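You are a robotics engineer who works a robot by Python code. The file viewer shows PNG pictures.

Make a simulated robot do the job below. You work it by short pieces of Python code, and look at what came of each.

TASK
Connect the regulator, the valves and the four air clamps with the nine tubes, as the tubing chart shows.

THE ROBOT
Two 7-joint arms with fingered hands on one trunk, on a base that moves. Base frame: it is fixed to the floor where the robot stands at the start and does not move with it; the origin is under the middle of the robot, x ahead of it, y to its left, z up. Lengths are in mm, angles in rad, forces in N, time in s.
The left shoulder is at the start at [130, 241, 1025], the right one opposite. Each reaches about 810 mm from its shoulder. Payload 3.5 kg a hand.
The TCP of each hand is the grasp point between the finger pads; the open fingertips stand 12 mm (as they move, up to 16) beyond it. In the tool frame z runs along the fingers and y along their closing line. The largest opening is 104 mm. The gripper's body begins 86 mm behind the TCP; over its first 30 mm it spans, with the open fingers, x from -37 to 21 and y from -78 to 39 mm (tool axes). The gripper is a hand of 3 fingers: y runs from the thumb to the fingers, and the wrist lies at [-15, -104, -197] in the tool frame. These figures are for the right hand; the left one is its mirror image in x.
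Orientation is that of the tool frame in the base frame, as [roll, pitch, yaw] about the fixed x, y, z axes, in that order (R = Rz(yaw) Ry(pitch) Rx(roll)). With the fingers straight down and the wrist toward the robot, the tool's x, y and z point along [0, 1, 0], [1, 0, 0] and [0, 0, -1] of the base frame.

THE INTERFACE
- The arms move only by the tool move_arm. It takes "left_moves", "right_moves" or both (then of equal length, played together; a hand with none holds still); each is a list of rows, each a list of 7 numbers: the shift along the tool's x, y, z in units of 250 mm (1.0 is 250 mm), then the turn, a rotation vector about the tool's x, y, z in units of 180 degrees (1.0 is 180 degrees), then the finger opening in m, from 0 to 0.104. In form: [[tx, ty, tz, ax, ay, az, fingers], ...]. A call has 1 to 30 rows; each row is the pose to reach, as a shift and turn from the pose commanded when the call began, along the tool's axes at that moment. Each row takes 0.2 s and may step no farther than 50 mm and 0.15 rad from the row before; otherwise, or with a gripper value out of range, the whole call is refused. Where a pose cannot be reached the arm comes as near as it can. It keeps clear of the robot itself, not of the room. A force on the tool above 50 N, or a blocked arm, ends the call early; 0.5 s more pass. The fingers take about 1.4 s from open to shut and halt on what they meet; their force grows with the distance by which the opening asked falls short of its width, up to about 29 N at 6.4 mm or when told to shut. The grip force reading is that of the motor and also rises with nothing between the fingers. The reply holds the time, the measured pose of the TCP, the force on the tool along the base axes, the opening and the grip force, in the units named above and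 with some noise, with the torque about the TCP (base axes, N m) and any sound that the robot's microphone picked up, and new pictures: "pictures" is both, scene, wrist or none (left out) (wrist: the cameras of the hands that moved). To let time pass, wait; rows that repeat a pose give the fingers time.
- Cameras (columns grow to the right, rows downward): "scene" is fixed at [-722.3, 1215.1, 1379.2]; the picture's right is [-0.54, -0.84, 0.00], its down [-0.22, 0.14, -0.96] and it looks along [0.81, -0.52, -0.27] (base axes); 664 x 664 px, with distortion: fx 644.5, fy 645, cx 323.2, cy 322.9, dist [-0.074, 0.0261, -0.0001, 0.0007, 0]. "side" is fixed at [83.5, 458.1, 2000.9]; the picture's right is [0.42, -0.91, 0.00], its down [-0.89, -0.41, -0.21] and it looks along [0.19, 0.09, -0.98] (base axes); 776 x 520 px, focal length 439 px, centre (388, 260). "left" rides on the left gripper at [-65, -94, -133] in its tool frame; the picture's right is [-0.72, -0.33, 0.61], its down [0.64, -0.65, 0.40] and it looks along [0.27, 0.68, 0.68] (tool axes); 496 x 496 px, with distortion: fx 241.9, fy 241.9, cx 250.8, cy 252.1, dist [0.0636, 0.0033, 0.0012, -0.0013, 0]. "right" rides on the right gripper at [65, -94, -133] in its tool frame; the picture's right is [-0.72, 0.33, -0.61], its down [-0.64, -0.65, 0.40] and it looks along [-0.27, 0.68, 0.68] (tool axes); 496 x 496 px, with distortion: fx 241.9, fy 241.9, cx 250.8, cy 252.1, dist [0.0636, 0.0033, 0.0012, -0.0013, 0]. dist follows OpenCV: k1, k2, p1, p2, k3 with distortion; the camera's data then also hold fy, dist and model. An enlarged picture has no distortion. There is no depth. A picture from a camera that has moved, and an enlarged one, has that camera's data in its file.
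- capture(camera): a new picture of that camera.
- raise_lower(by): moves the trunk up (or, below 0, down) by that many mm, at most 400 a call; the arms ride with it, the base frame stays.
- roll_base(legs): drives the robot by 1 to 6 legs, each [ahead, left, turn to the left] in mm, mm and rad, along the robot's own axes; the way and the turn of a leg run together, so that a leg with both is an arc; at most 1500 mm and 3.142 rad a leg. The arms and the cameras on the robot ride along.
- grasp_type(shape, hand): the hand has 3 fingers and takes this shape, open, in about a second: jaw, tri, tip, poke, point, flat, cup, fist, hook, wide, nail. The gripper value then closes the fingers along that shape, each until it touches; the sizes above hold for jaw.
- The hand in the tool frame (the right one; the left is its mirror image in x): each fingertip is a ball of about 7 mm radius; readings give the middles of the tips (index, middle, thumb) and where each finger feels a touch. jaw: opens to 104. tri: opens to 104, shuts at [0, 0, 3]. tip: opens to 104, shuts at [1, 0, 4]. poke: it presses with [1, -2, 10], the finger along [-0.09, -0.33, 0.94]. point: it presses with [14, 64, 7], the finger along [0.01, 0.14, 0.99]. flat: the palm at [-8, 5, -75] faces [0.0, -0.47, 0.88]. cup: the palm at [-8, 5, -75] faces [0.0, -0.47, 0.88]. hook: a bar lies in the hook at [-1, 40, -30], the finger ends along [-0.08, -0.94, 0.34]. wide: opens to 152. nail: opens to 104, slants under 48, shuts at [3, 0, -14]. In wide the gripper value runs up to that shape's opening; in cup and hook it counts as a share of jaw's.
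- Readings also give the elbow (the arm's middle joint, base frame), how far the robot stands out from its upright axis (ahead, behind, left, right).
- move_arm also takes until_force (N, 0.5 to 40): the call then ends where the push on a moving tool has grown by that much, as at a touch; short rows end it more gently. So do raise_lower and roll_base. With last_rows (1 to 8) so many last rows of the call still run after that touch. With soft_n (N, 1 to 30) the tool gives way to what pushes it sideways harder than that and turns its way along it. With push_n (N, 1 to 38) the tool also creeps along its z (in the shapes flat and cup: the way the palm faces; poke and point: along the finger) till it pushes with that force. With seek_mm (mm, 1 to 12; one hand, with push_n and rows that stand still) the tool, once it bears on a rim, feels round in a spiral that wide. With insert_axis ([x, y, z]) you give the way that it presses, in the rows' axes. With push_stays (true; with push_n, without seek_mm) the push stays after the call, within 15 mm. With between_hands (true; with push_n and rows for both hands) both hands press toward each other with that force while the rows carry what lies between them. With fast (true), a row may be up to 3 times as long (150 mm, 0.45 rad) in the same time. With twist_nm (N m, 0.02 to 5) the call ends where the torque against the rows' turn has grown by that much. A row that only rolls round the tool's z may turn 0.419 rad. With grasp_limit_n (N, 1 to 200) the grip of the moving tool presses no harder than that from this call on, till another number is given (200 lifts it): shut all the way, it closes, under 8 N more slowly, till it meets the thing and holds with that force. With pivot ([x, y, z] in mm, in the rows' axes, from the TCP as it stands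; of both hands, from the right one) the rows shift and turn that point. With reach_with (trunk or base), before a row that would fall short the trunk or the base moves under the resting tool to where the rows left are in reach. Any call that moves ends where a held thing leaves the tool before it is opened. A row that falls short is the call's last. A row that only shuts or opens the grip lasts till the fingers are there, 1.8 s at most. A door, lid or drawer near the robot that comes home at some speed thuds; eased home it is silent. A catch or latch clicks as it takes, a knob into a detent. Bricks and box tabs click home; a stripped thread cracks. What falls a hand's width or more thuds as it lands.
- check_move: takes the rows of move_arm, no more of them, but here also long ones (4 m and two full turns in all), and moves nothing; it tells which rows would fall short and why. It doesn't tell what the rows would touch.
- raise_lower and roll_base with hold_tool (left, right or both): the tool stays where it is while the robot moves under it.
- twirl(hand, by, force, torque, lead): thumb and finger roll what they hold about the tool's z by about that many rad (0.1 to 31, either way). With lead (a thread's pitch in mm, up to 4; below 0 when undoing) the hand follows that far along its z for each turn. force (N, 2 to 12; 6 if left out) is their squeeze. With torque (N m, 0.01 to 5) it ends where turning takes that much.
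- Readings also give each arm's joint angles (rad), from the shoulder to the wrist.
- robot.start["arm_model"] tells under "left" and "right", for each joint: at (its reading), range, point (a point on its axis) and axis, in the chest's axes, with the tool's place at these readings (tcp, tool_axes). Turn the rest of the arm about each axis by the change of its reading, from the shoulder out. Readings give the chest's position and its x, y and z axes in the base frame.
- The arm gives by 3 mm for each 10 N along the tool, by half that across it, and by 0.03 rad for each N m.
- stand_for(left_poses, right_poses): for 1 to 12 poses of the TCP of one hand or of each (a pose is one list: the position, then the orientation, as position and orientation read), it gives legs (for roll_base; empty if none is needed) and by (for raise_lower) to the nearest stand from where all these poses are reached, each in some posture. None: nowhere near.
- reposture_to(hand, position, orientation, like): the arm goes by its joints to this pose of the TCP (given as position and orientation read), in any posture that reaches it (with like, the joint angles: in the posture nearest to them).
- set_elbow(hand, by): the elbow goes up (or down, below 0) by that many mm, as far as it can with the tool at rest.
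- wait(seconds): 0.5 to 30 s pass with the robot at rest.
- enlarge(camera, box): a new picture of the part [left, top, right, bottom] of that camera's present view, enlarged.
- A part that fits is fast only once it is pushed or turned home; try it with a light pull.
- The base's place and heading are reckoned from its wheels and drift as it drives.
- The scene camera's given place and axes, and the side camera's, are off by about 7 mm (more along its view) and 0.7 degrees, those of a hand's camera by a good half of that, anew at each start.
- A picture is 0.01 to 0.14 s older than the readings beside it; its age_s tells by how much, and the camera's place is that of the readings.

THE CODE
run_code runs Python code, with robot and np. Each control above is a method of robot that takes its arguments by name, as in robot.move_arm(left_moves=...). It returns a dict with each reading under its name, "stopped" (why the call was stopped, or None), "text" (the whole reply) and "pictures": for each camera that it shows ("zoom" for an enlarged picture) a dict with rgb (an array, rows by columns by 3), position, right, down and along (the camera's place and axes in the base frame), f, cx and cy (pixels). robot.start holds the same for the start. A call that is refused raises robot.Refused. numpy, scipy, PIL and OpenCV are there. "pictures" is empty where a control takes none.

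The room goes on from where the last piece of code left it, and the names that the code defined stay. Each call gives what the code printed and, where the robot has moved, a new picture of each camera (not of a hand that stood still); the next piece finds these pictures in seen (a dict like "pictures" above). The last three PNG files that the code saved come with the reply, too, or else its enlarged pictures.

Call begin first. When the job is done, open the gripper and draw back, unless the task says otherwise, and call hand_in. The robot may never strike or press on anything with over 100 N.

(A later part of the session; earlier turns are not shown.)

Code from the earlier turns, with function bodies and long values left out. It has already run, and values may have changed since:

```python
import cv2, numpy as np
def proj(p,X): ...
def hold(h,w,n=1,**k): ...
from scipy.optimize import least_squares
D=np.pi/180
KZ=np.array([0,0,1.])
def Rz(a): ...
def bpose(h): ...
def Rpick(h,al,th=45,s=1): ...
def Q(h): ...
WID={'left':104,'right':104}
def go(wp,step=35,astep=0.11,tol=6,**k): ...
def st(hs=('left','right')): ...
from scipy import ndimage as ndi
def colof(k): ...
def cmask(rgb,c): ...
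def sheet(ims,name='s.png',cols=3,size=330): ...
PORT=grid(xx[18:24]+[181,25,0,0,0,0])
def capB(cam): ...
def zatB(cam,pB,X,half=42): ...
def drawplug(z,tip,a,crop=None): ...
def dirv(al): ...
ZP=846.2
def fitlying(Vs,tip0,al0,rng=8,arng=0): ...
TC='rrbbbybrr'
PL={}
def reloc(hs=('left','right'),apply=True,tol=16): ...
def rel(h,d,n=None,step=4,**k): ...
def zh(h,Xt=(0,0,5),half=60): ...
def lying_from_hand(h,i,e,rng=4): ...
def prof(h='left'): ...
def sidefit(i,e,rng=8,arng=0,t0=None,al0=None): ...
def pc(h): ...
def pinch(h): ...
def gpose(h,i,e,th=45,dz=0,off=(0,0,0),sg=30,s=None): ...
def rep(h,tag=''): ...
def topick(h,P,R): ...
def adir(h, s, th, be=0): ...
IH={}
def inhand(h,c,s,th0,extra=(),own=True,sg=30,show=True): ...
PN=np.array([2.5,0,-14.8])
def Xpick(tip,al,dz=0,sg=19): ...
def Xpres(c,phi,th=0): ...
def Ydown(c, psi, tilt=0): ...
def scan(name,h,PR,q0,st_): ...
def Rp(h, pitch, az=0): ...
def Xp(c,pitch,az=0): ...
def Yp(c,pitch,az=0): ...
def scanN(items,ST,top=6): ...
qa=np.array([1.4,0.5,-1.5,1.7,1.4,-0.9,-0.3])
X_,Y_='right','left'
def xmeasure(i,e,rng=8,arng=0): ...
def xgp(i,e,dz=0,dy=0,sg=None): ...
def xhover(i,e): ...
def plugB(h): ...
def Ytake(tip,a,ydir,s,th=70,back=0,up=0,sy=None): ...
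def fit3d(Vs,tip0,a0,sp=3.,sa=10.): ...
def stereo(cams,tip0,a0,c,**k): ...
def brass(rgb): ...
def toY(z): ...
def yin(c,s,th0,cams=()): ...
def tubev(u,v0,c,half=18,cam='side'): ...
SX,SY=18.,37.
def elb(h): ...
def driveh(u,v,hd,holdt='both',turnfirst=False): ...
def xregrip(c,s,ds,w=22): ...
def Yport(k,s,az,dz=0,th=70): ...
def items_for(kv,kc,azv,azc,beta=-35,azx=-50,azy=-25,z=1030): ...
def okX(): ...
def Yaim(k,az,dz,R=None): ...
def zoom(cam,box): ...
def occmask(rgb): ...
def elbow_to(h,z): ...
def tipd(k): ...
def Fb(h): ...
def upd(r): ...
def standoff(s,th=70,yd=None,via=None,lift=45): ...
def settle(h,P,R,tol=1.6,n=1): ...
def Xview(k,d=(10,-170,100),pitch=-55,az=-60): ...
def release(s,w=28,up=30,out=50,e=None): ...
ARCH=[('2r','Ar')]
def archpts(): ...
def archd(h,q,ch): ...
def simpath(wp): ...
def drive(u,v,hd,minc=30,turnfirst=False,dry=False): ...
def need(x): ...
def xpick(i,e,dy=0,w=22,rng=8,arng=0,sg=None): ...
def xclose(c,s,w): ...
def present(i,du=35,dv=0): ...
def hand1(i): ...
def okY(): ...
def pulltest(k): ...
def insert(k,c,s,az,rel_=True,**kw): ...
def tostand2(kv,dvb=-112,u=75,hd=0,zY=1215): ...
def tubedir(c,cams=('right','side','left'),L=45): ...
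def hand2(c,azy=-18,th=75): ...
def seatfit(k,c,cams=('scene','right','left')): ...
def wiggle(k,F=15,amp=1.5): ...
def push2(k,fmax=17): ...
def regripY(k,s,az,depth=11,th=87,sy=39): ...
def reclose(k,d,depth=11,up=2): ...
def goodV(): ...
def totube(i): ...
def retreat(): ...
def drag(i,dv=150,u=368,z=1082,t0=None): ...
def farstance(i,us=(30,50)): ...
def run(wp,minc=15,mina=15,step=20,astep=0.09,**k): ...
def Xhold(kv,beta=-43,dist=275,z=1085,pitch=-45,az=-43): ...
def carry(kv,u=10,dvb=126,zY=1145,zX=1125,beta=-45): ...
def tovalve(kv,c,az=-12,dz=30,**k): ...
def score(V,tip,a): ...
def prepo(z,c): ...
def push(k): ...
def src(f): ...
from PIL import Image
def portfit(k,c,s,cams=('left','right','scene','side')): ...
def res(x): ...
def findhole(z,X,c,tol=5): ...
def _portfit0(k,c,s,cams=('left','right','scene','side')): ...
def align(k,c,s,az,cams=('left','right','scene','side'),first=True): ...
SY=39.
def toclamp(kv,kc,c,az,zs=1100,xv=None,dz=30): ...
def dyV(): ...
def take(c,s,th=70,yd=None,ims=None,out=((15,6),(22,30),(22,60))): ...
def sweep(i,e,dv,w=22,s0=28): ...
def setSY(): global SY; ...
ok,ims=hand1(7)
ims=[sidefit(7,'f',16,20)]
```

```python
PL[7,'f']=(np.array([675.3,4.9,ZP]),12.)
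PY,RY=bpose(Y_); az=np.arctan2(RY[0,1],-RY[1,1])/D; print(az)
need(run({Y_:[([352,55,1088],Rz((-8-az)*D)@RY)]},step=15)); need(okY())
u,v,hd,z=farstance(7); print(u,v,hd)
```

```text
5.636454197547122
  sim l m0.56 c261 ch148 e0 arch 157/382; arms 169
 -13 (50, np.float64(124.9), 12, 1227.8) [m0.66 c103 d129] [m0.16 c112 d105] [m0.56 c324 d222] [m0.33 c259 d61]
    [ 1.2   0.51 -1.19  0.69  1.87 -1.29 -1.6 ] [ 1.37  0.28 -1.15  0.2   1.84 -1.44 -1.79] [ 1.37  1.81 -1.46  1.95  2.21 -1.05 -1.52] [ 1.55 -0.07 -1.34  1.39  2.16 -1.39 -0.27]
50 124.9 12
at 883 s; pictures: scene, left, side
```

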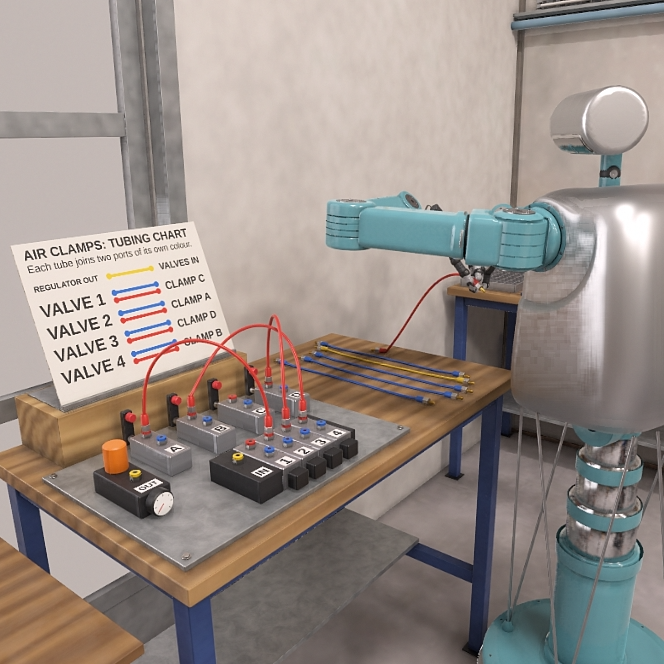

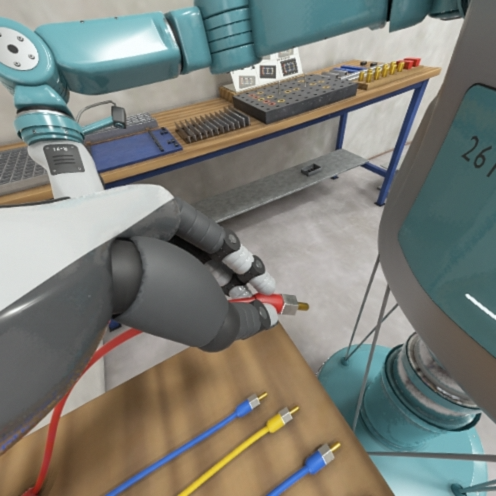

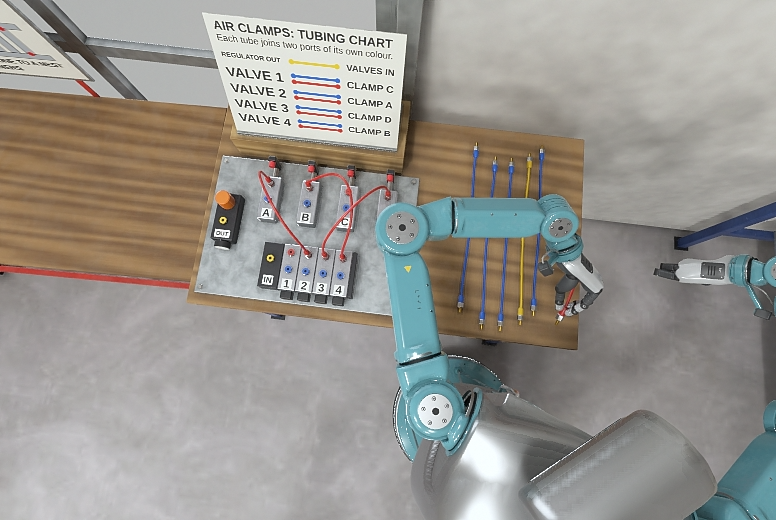

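```python
PY,RY=bpose(Y_); need(run({Y_:[([352,62,1118],RY)]},step=10)); need(okY())
def zfit(i,e,t0,al0,rng=30,arng=20,cams=('scene',)):
    Vs=[]
    for cam in cams:
        z=zatB(cam,capB(cam),np.array(t0)-22*dirv(al0),{'scene':30,'side':44,'left':44,'right':44}[cam])
        if z is not None: Vs.append(prepo(z,TC[i]))
    t,a,s=fitlying(Vs,np.array(t0,float),al0,rng,arng); print('zfit',t,round(a,1),round(s))
    if s>200: PL[i,e]=(t,a)
    return [drawplug(V['z'],t,dirv(a),40) for V in Vs]
ims=zfit(7,'f',[650,8,ZP],5); sheet(ims)
i=7; v0=PL[i,'f'][0][1]; items=[('right',xgp(i,'f'),qa),('right',xhover(i,'f'),qa),('right',bpose(X_),Q(X_)),('left',bpose(Y_),Q(Y_))]
o=scanN(items,[(u,v0+dv,hd,1225) for u in (35,50) for dv in(70,120,160) for hd in(-3,5,12)],5)
```

```text
sim l m0.48 c291 ch159 e0 arch 172/388; arms 232
zfit [652.48  -3.83 846.2 ] -9.0 267
 55 (35, np.float64(66.16891870505619), 5, 1225) [m0.77 c103 d111] [m0.59 c143 d102] [m0.55 c324 d221] [m0.58 c267 d105]
 54 (50, np.float64(116.16891870505619), 5, 1225) [m0.94 c103 d132] [m0.81 c143 d125] [m0.60 c324 d224] [m0.54 c264 d88]
 52 (35, np.float64(116.16891870505619), 5, 1225) [m0.87 c103 d124] [m0.63 c143 d115] [m0.66 c324 d223] [m0.52 c266 d86]
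 49 (50, np.float64(66.16891870505619), 5, 1225) [m0.84 c103 d118] [m0.76 c143 d112] [m0.49 c324 d222] [m0.61 c264 d108]
 47 (35, np.float64(66.16891870505619), 12, 1225) [m1.02 c103 d141] [m0.92 c143 d137] [m0.47 c324 d224] [m0.49 c275 d82]
    [ 1.2   0.37 -1.26  0.87  1.72 -1.   -1.08] [ 1.31  0.27 -1.21  0.63  1.75 -1.12 -1.19] [ 1.33  1.47 -1.33  1.97  2.03 -1.03 -1.22] [ 1.59  0.27 -1.28  1.62  2.24 -1.43 -0.22]
at 884 s; pictures: scene, left, side, blank.png, s.png
```

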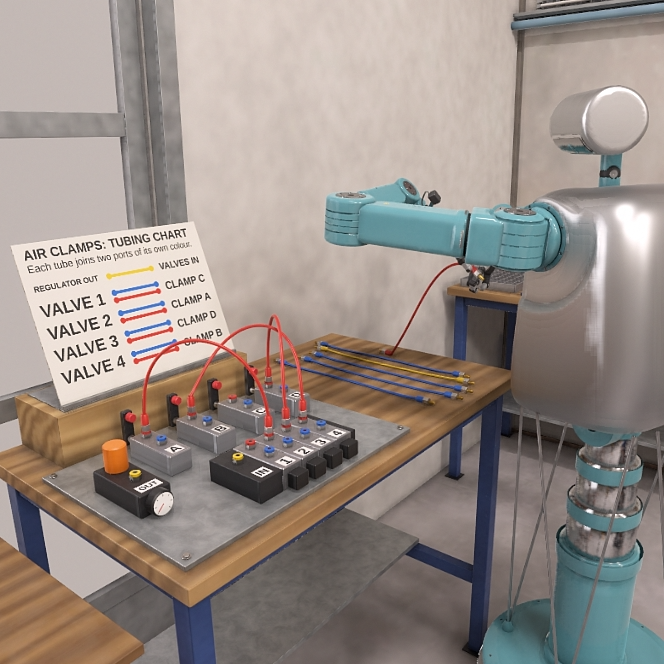

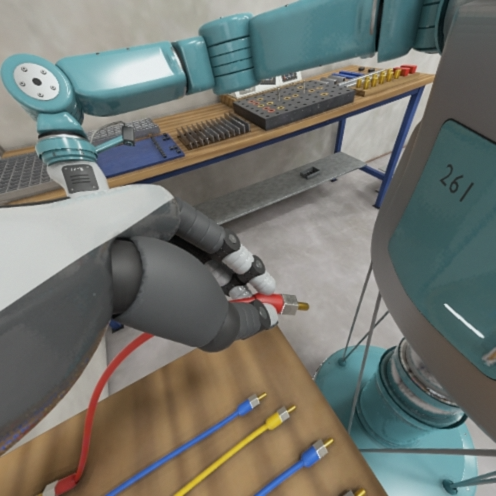

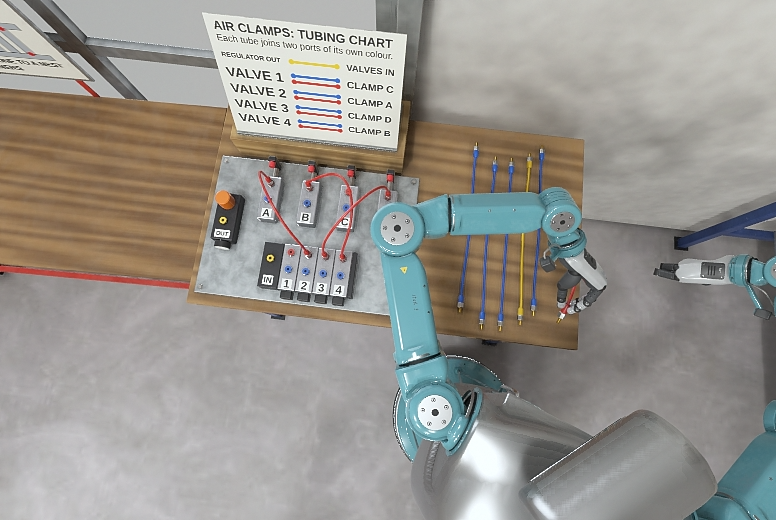

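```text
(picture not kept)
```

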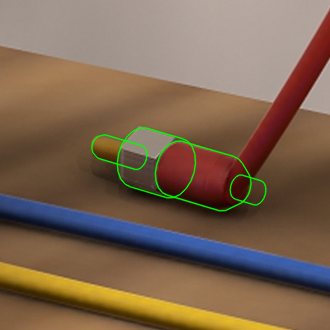

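```python
need(driveh(45,100,4)); reloc(); need(okY())
ok,ims=xpick(7,'f',sg=20,rng=14,arng=18); print(ok); sheet(ims); st()
```

```text
base [ 46.7 101.5   4. ] None
reloc: few ports 0
  sim r m0.58 c53 ch107 e0 arch 534/424; arms 130
 plug [650.6 -12.2 846.2] -10.5 score 565 moved [-1.9 -8.4]
 touch [630.4  -9.8 848.1] [[6.3, 14.5, -7.0], None, None]
 shut at z 846.9 gap 23.3 [[2.9, 6.2, -15.3], None, [3.7, -8.5, -14.1]]
 inhand right s 19.3 out 1.9 y 0.7 th 7.3 be 3.9 score [437]
True
left [ 353.9   61.8 1116.9] F [0.3, 0.4, -0.2] w 1.5 g 9.6 q [ 1.78  0.24 -1.54  1.59  2.44 -1.23 -0.33] m0.43 c292
right [632.3 -11.8 836.1] F [-0.8, -0.2, -0.8] w 7.2 g 28.7 q [ 1.27  0.48 -1.47  0.96  1.92 -0.91 -1.11] m0.88 c19
at 901 s; pictures: scene, right, side, blank.png, s.png
```

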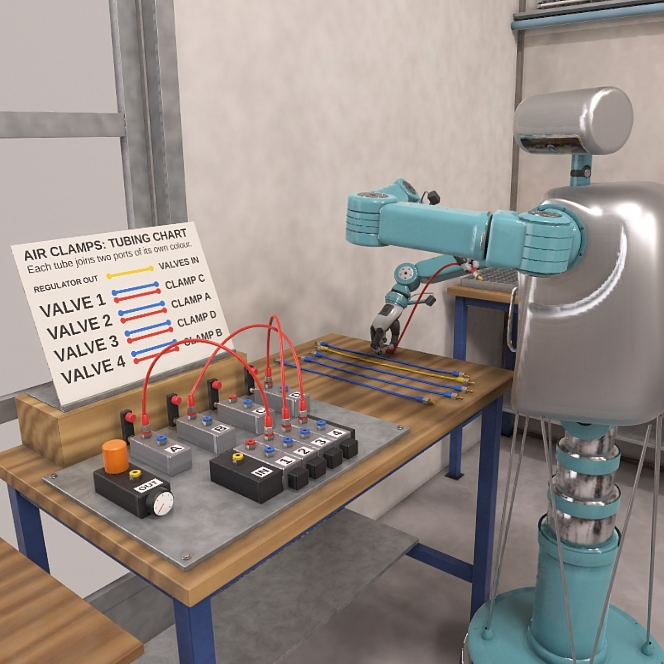

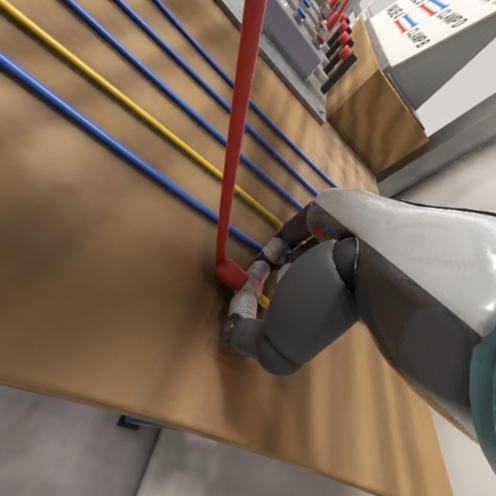

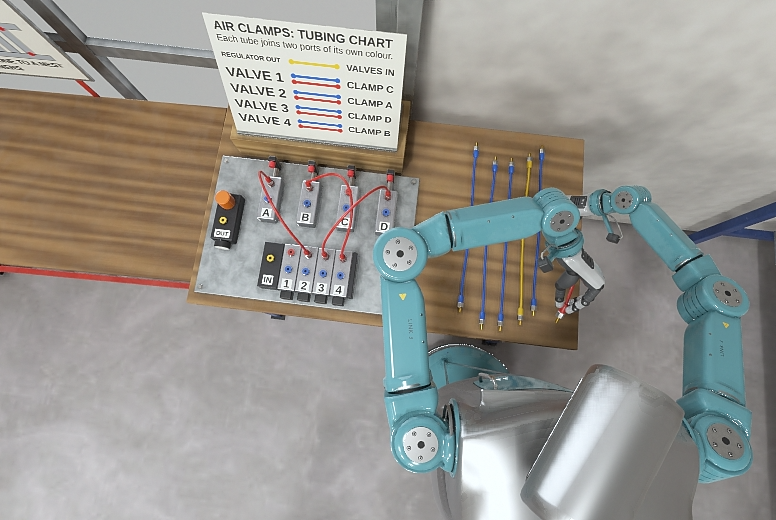

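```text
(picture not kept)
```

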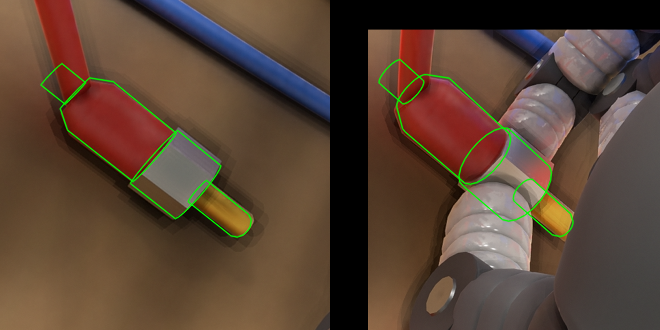

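```python
carry('1r',zY=1160,zX=1145); st(); rep(Y_); rep(X_)
```

```text
sim r m0.73 c76 ch133 e0 arch 537/418; l m0.47 c286 ch102 e0 arch 182/279; arms 196
base [ 10.  100.2  20.4] None
 elbow left [ 246.  480. 1279.]
 drive c129 a101 base [  5.2 582.4  20.5] None
reloc {'left': 8, 'right': 8} [-8.54  2.48  0.01] yaw mrad 16.9 res med 0.54 max 0.72
left [ 404.7  712.2 1163.3] F [-0.4, 0.1, 0.1] w 0.9 g 9.9 q [ 1.83  0.22 -1.33  1.29  2.23 -1.55 -1.28] m0.45 c284
right [ 604.7  514.8 1132. ] F [0.4, -0.2, 0.5] w 7.4 g 29.2 q [ 1.62  1.04 -1.33  1.29  2.22 -1.18 -0.02] m0.64 c144
 t 912.8 pinch [ 404.8  711.  1159.2] F [-0.4, 0.1, 0.1] w 0.9 g 9.9 [-8.6, 8.9, 3.7] [9.6, 6.7, 4.0] [-0.2, -10.9, 2.8] T [[-6.3, 4.0, 4.4], [5.9, 4.2, 5.1], [0.0, -5.7, 3.9]]
 t 912.8 pinch [ 610.2  509.5 1145. ] F [0.4, -0.2, 0.5] w 7.4 g 29.2 [3.7, 10.6, -14.5]  [3.3, -12.6, -15.0] T [[3.5, 5.3, -14.9], None, [3.3, -7.1, -15.3]]
at 913 s; pictures: scene, right, left, side, blank.png
```

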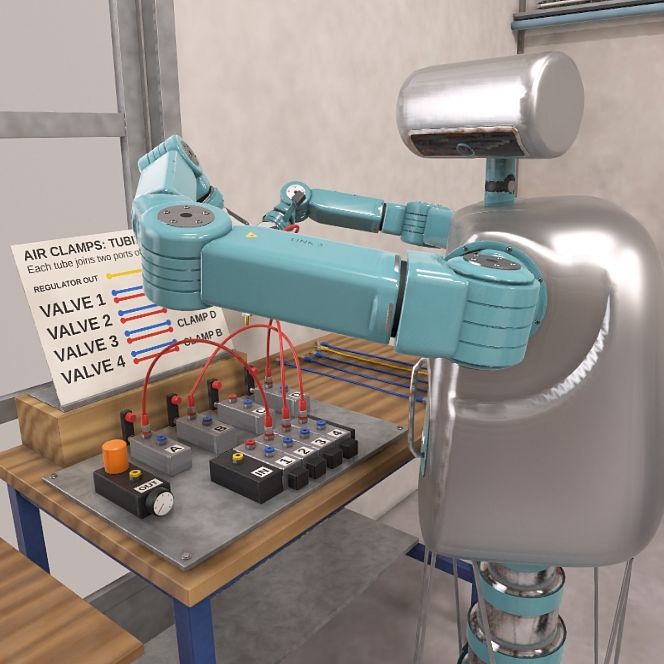

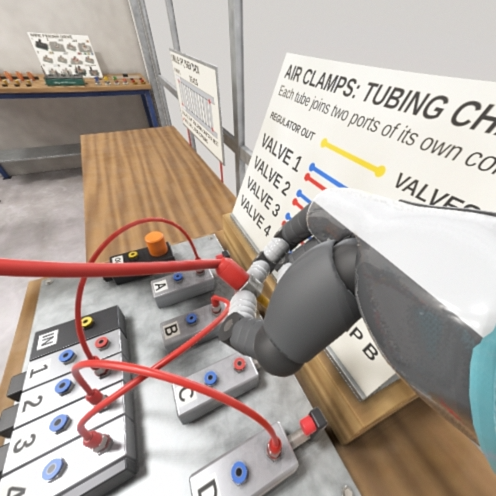

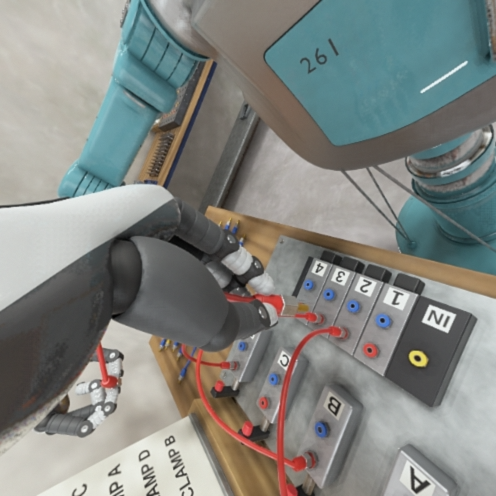

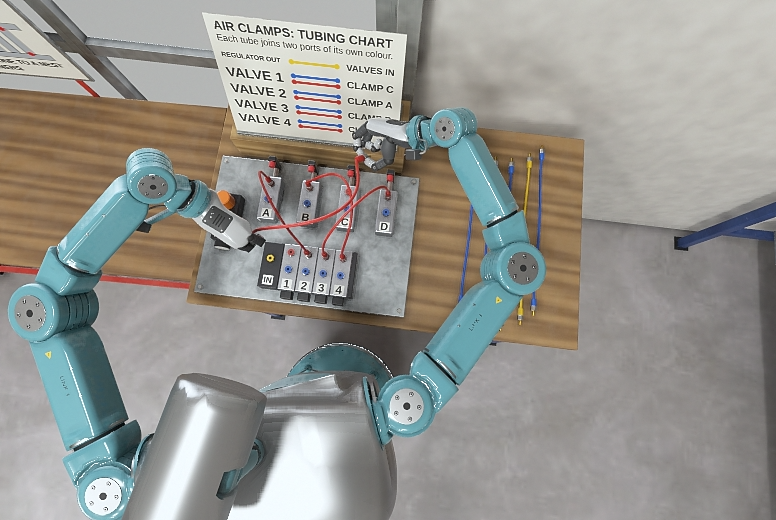

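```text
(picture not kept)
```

```python
ims=yin('r',1,74); sheet(ims); print(IH[Y_][2])
for az in(-12,-4,5):
    P,R=Yaim('1r',az,-14); simpath({Y_:[(P+[0,0,200],R),(P,R)],X_:[Xhold('1r',z=1125),Xhold('1r',z=1110,dist=265)]})
```

```text
inhand left s 42.5 out 0.5 y 0.3 th 67.3 be -5.7 score [248]
[42.52  0.48  0.25 67.32 -5.68]
  sim l m0.57 c48 ch101 e0 arch 120/12; r m0.64 c107 ch177 e0 arch 193/70; arms 249
  sim l m0.56 c48 ch101 e0 arch 127/9; r m0.64 c107 ch177 e0 arch 192/70; arms 248
  sim l m0.56 c48 ch101 e0 arch 132/6; r m0.64 c107 ch177 e0 arch 192/70; arms 247
at 913 s; pictures: blank.png, s.png
```

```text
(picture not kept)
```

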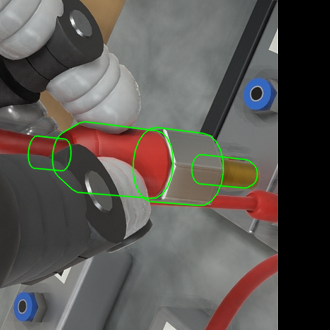

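```python
SY=42
ims=tovalve('1r','r',az=-12,z=1110,dist=265); sheet(ims); st()
```

```text
inhand left s 42.6 out 0.6 y 0.3 th 67.2 be -5.5 score [247]
  sim l m0.56 c254 ch101 e0 arch 244/112; r m0.62 c114 ch179 e0 arch 203/81; arms 252
 elbow left [ 199. 1009. 1245.]
  sim l m0.80 c187 ch120 e0 arch 192/66; r m0.58 c108 ch180 e0 arch 196/70; arms 248
 elbow left [ 195. 1012. 1207.]
  sim l m0.80 c92 ch119 e0 arch 135/16; arms 252
 elbow left [ 197. 1013. 1193.]
 t 923.1 pinch [438.  691.3 973.3] F [0.2, -0.2, 0.0] w 0.8 g 9.7 [-8.6, 8.9, 3.7] [9.6, 6.7, 4.0] [-0.8, -11.2, 3.3] T [[-6.2, 5.1, 5.1], [6.8, 3.9, 4.1], [0.1, -6.2, 3.4]]
 portfit 1r tip-port [ 3.   1.8 30.4] tilt [4.5 2.1] s 41.1 [0.1 0.6] [('left', (0.9900000095367432, 1.6, -0.2)), ('right', (0.9700000286102295, -0.0, -1.3)), ('scene', (0.9200000166893005, -0.1, 0.0))] [232, 328, 357]
left [436.6 693.1 977.1] F [0.4, -0.4, -0.6] w 0.8 g 10.0 q [ 1.56  0.4  -1.65  1.6   2.   -0.77 -1.32] m0.80 c92
right [ 627.1  516.5 1098.3] F [0.2, -0.5, 0.1] w 7.4 g 28.5 q [ 1.53  0.94 -1.29  1.05  2.31 -1.25 -0.19] m0.56 c108
at 924 s; pictures: scene, right, left, side, blank.png, s.png
```

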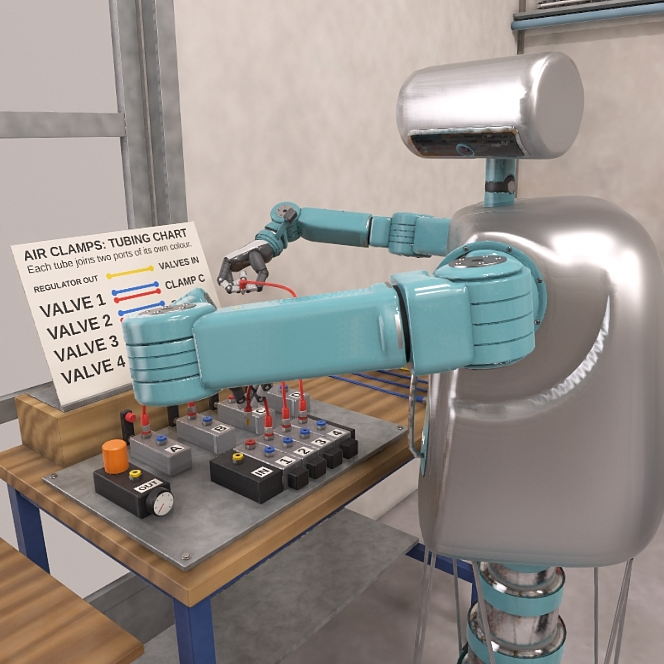

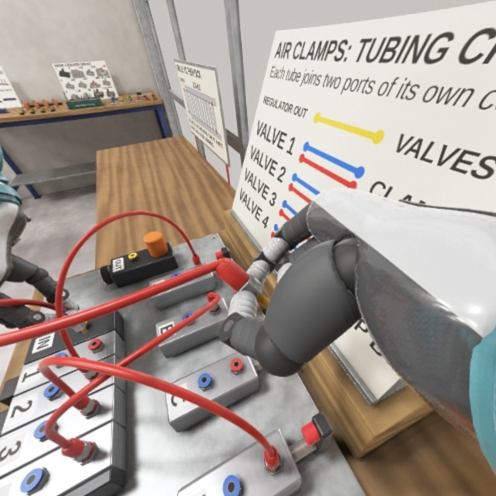

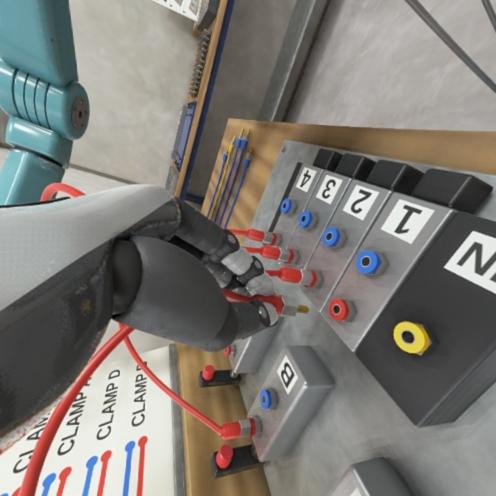

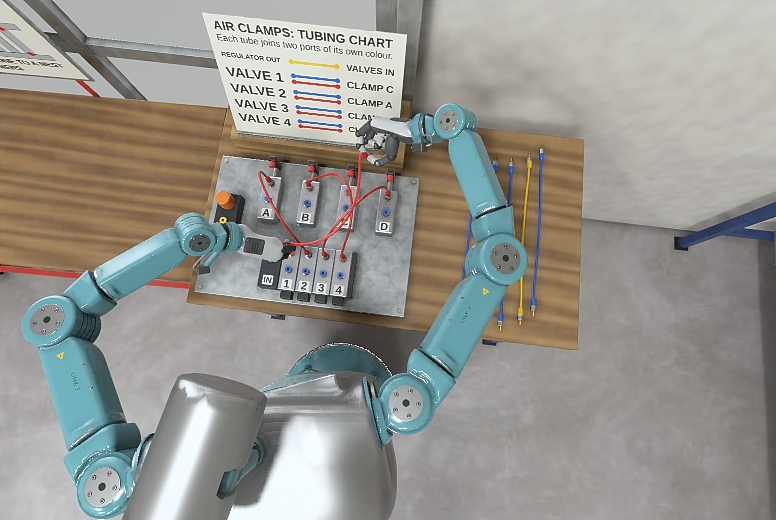

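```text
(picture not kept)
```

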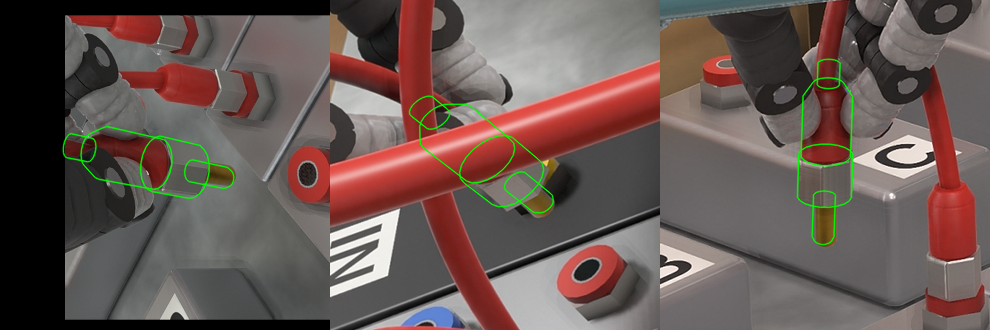

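```python
ok,ims=insert('1r','r',1,-12); print(ok); sheet(ims)
```

```text
portfit 1r tip-port [-0.6 -0.5 14.4] tilt [-2.3  0.8] s 42.9 [-0.2 -0.3] [('left', (0.9900000095367432, 0.3, -1.5)), ('right', (0.9700000286102295, 0.0, -1.2)), ('scene', (0.9200000166893005, 0.1, 0.1))] [224, 143, 373]
 entry touch [ 1.7  0.7 -5.4] [-1.   0.4 -0.3]
  HEARD snap
 push depth/N -6/4 -6/8 -9/8 -9/10 -9/13 -9/14 -13/10 -15/13 [-2.4  1.5 13.2] [0.01, -0.01, 0.02]
 pull -5.9 N, tip depth -13.1
 SEATED 1r
True
at 941 s; pictures: scene, left, side, blank.png, s.png
```

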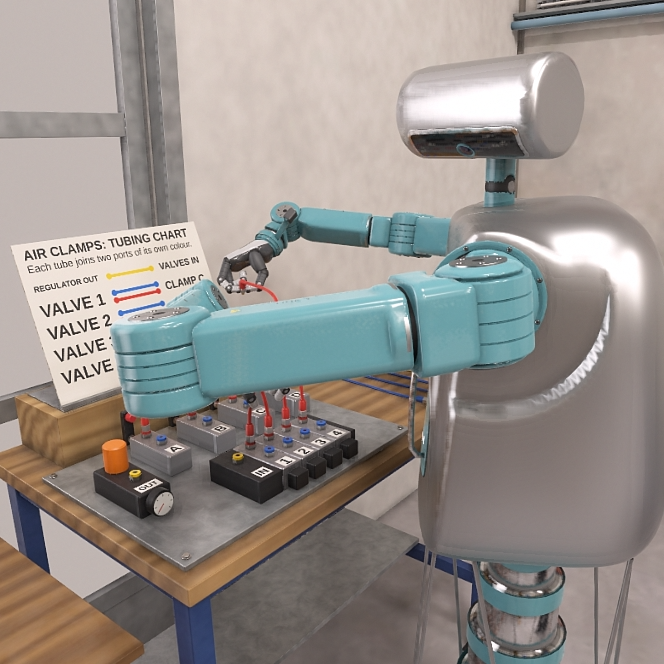

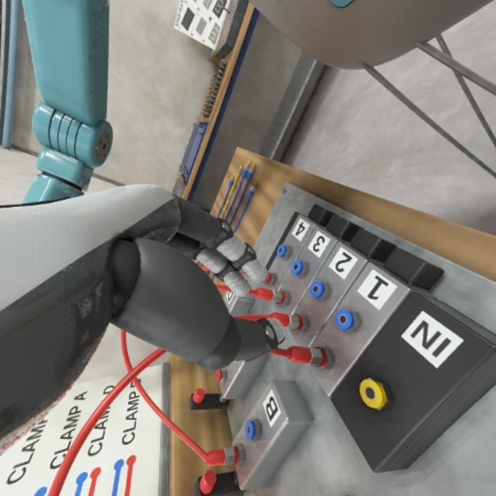

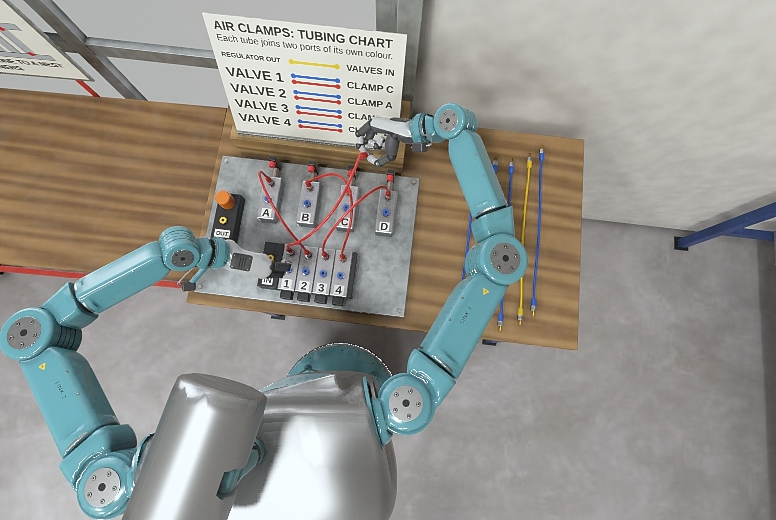

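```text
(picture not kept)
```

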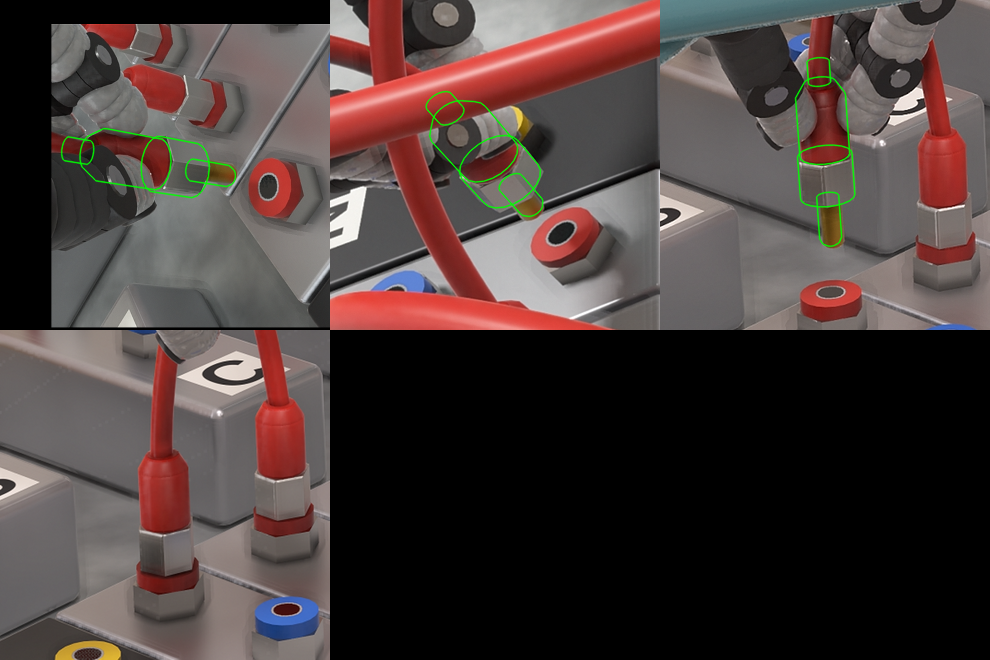

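```python
tostand2('1r',zY=1230); d=tubedir('r'); ims=inhand(X_,'r',-1,0,sg=SX); st(); sheet(ims+[zh(X_,PN,110)['rgb']])
```

```text
sim l m0.15 c145 ch32 e0 arch 191/81; arms 244
base [ 76.1 579.1   0.3] None
reloc {'left': 8, 'right': 5} [-0.48 -4.98  0.05] yaw mrad -5.5 res med 0.46 max 1.24
 tube leaves az 162 el 0 (score 2.6 of 3); kink 54 toward az 172
 inhand right s 18.6 out 0.6 y 0.1 th 3.1 be 2.3 score [428]
left [ 508.   703.9 1234.4] F [-0.3, -0.4, 0.6] w 31.5 g 0.1 q [ 2.09  0.79 -1.45  1.69  2.28 -1.36 -0.89] m0.58 c319
right [ 627.   511.7 1099.2] F [0.8, 0.3, -0.4] w 7.2 g 29.4 q [ 1.57  0.49 -1.32  1.04  2.25 -1.21 -0.13] m0.61 c106
at 950 s; pictures: scene, left, side, blank.png, s.png
```

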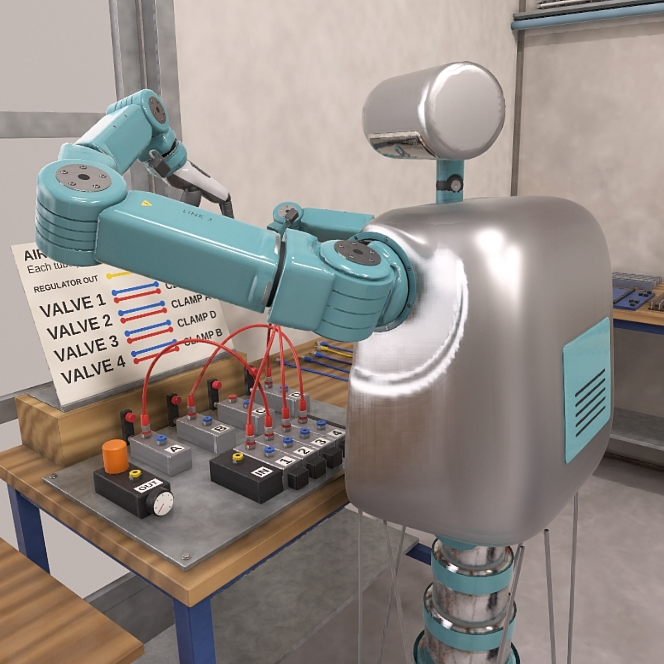

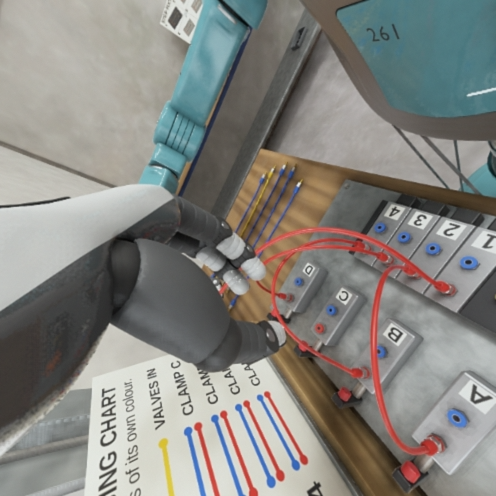

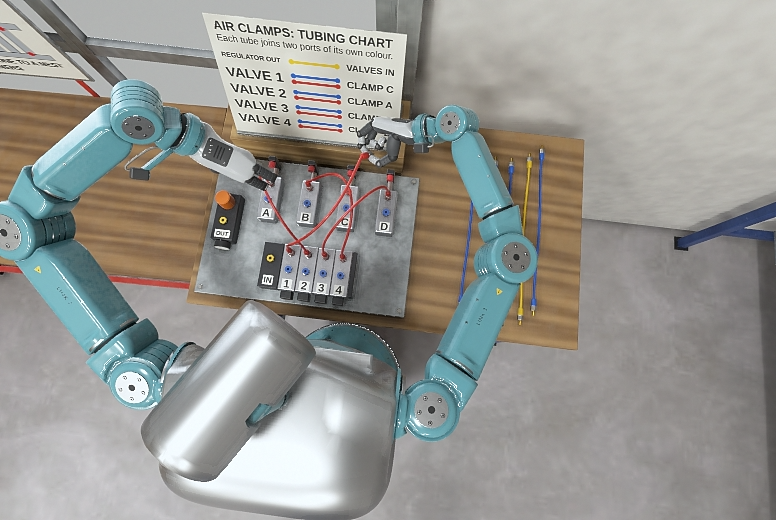

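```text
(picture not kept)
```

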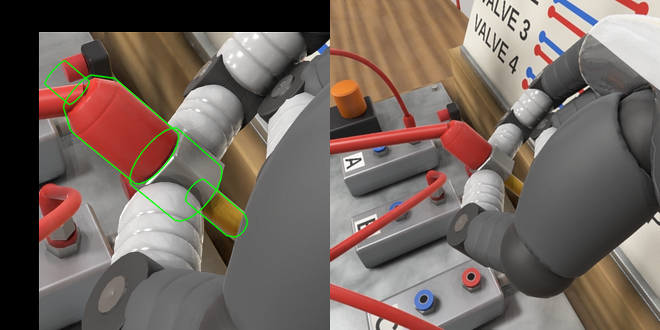

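```python
SY=38.
ok,ims=hand2('r',azy=-14,th=83); print(ok,dyV()); 
if ok: ims+=yin('r',-1,85,cams=('right',))
sheet(ims)
```

```text
sim l m0.61 c217 ch123 e0 arch 192/144; arms 81
 stereo shift [ 0.4 -0.2  0. ] turn 1.6 a [ 0.54 -0.41 -0.73] score [416, 224]
 approach None [ 1.  -0.2 -2.8] None
shut t 960.1 pinch [ 625.1  513.7 1125. ] F [1.2, -2.1, 1.7] w 5.1 g 12.4 [-7.8, 10.7, 4.4] [9.3, 8.2, 4.1] [-0.4, -11.8, 2.7] T [[-5.7, 5.3, 4.0], [5.5, 4.4, 10.2], [-0.8, -6.4, 1.7]]
shut t 964.8 pinch [ 622.   514.1 1124. ] F [0.5, 0.0, 0.1] w 5.6 g 8.4 [-8.8, 7.1, 4.5] [9.1, 12.3, 4.1] [0.0, -10.0, 3.4] T [[-4.5, 5.7, 3.2], [5.8, 8.2, 5.1], [0.9, -5.0, 2.1]]
shut t 969.8 pinch [ 623.7  514.1 1124.2] F [1.2, -0.2, 0.4] w 5.2 g 8.9 [-9.1, 7.9, 3.4] [9.2, 10.1, 4.1] [-0.3, -11.0, 2.9] T [[-3.6, 5.0, 4.7], [5.8, 6.1, 7.7], [-0.6, -5.9, 3.0]]
off t 973.1 pinch [ 623.6  514.2 1124. ] F [0.9, 0.6, -0.5] w 5.0 g 14.0 [-8.8, 7.5, 2.8] [8.5, 10.4, 4.2] [0.5, -11.4, 2.8] T [[-5.1, 5.0, 2.7], [4.9, 6.8, 6.2], [0.2, -5.4, 2.9]]
  sim r m0.62 c89 ch132 e0 arch 228/97; arms 73
True 2.6000000000000005
 inhand left s 36.9 out 0.8 y 0.7 th 84.9 be -0.1 score [152, 98]
at 974 s; pictures: scene, right, left, side, blank.png, s.png
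```

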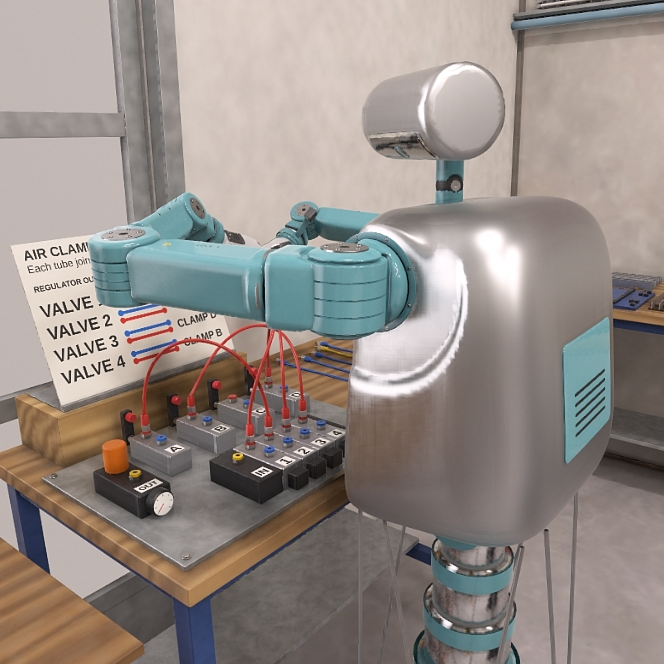

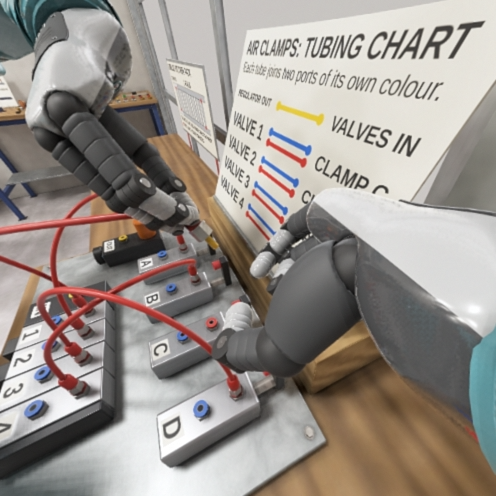

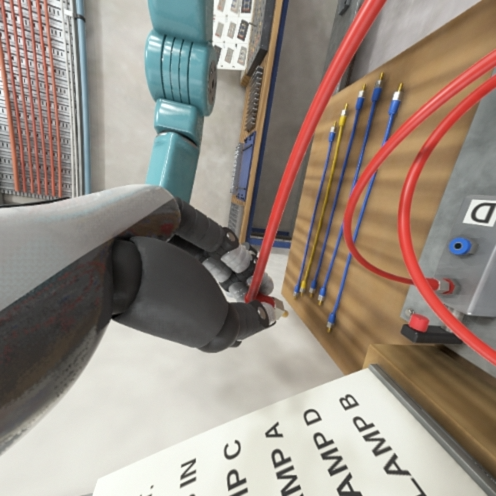

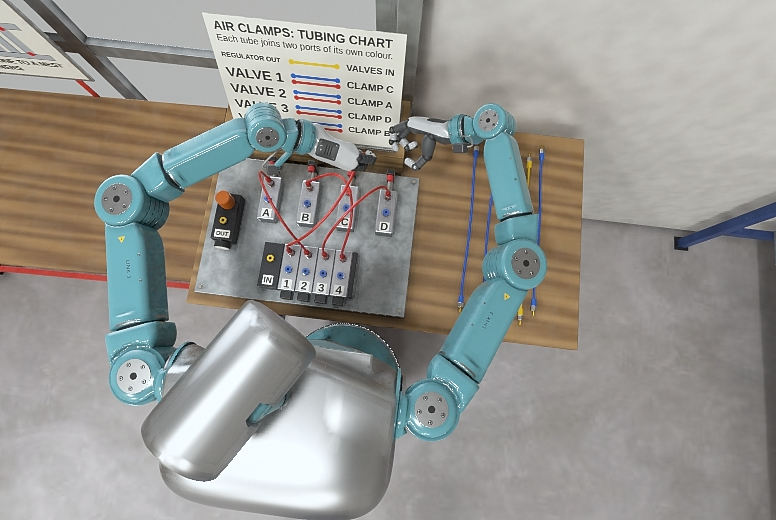

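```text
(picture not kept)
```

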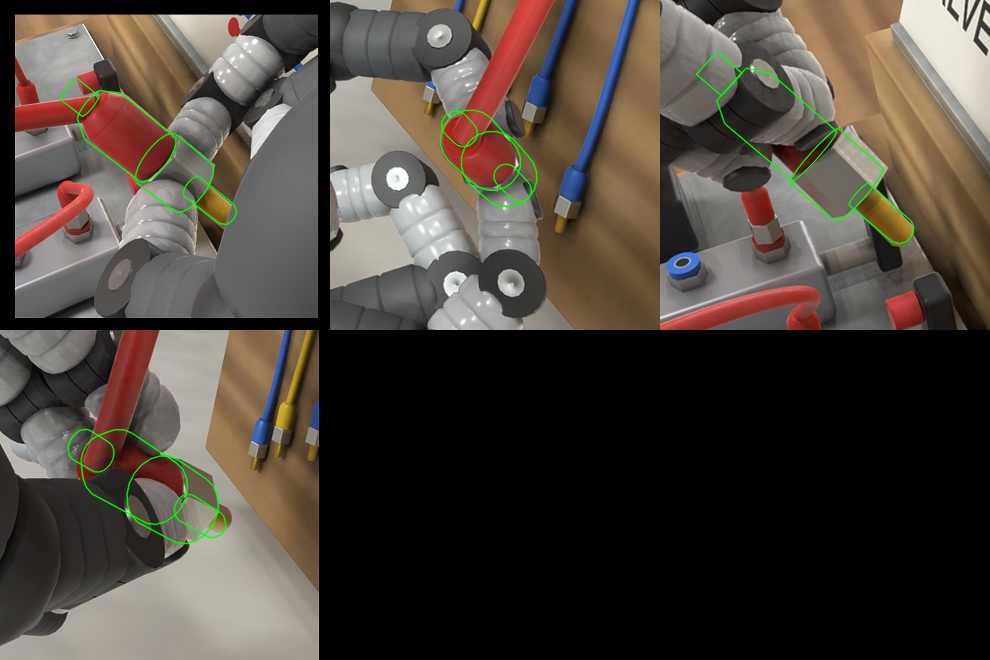

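```python
from scipy.interpolate import CubicSpline
AC={}
def archprior(a,b,lean=0,H=140):
    A=PORT[a]+[0,0,33]; Bq=PORT[b]+[0,0,33]; e=Bq-A; n=np.cross(KZ,e); n/=np.linalg.norm(n)
    fr=np.array([0.045,0.24,0.55,0.85]); hh=np.array([0.5,0.88,0.98,0.62])*H; ll=np.array([0.2,0.6,1,1.1])
    return A+np.outer(fr,e)+np.outer(hh*np.cos(lean*D*ll),KZ)+np.outer(hh*np.sin(lean*D*ll),n)
def archcurve(a,b,K,n=40):
    Pn=np.vstack([PORT[a]+[0,0,33],K,PORT[b]+[0,0,33]]); s=np.r_[0,np.cumsum(np.linalg.norm(np.diff(Pn,axis=0),axis=1))]
    return CubicSpline(s,Pn,bc_type=((1,KZ*1.0),(2,np.zeros(3))))(np.linspace(0,s[-1],n))
def archfit(pairs,cams=('scene','side','left','right'),show=True):
    ps={c:capB(c) for c in cams}; DT={}
    for col in set(colof(a) for a,b in pairs):
        for c,p in ps.items():
            m=cmask(p['rgb'],col) if c in('left','right') else tmask(p['rgb'],col); DT[c,col]=ndi.distance_transform_edt(~m)-0.5*np.minimum(ndi.distance_transform_edt(m),4)
    for a,b in pairs:
        col=colof(a)
        def res(x,K0):
            K=x.reshape(-1,3); X=archcurve(a,b,K); out=[]
            for c,p in ps.items():
                uv=proj(p,X); dep=(X-p['position'])@p['along']; Hh,W=DT[c,col].shape; ok=(dep>30)&(uv[:,0]>0)&(uv[:,0]<W-1)&(uv[:,1]>0)&(uv[:,1]<Hh-1)
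                d=np.maximum(ndi.map_coordinates(DT[c,col],[np.clip(uv[:,1],0,Hh-1),np.clip(uv[:,0],0,W-1)],order=1)+0.5,0)*np.abs(dep)/p['f']
                out.append(np.where(ok,d,6)/3)
            L=np.linalg.norm(np.diff(X,axis=0),axis=1).sum(); dd=np.diff(X,3,axis=0).ravel()
            return np.r_[np.concatenate(out),(L-394)/3,(K-K0).ravel()/40,dd/0.4]
        bst=None
        for K0 in [archprior(a,b,l) for l in(-45,-30,-15,0,15,30,45)]+([AC[a,b]] if (a,b) in AC else []):
            s=least_squares(res,K0.ravel(),args=(K0,),loss='cauchy',diff_step=None,x_scale=10,max_nfev=25)
            if bst is None or s.cost<bst.cost: bst=s
        AC[a,b]=bst.x.reshape(-1,3); print(a,b,'cost %.0f'%bst.cost,AC[a,b].round().tolist())
    ims=[]
    for c,p in ps.items():
        im=p['rgb'].copy()
        for a,b in pairs:
            X=archcurve(a,b,AC[a,b],25)
            for q,dep in zip(proj(p,X),(X-p['position'])@p['along']):
                if dep>30 and np.abs(q).max()<2000: cv2.circle(im,(int(round(q[0])),int(round(q[1]))),1,(0,255,0),-1)
        if c=='scene': im=im[280:500,100:320]
        if c=='side': im=im[120:330,210:420]
        ims.append(cv2.resize(im,(496,496),interpolation=cv2.INTER_CUBIC))
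    if show: Image.fromarray(np.vstack([np.hstack(ims[:2]),np.hstack(ims[2:])]) if len(ims)==4 else np.hstack(ims)).save('arch.png')
def tmask(rgb,c):
    r,g,b=[rgb[...,i].astype(float) for i in range(3)]
    if c=='r': return (r>1.55*g)&(r>1.5*b)&(r>90)&(g<1.35*b+5)
    if c=='b': return (b>1.35*r)&(b>1.18*g)&(b>70)
    return (r>1.7*b)&(g>0.76*r)&(r>130)
def archpts():
    return np.vstack([archcurve(a,b,AC.get((a,b),archprior(a,b)),20) for a,b in ARCH])
import time; t0=time.time(); archfit(ARCH); print(time.time()-t0)
```

```text
2r Ar cost 77 [[447.0, 657.0, 997.0], [478.0, 686.0, 1053.0], [520.0, 719.0, 1076.0], [618.0, 778.0, 953.0]]
4r Br cost 23 [[456.0, 545.0, 997.0], [515.0, 533.0, 1048.0], [580.0, 553.0, 1048.0], [622.0, 607.0, 999.0]]
3r Dr cost 33 [[447.0, 595.0, 990.0], [492.0, 558.0, 1055.0], [543.0, 526.0, 1045.0], [594.0, 480.0, 1022.0]]
17.153071880340576
at 974 s; pictures: arch.png
```

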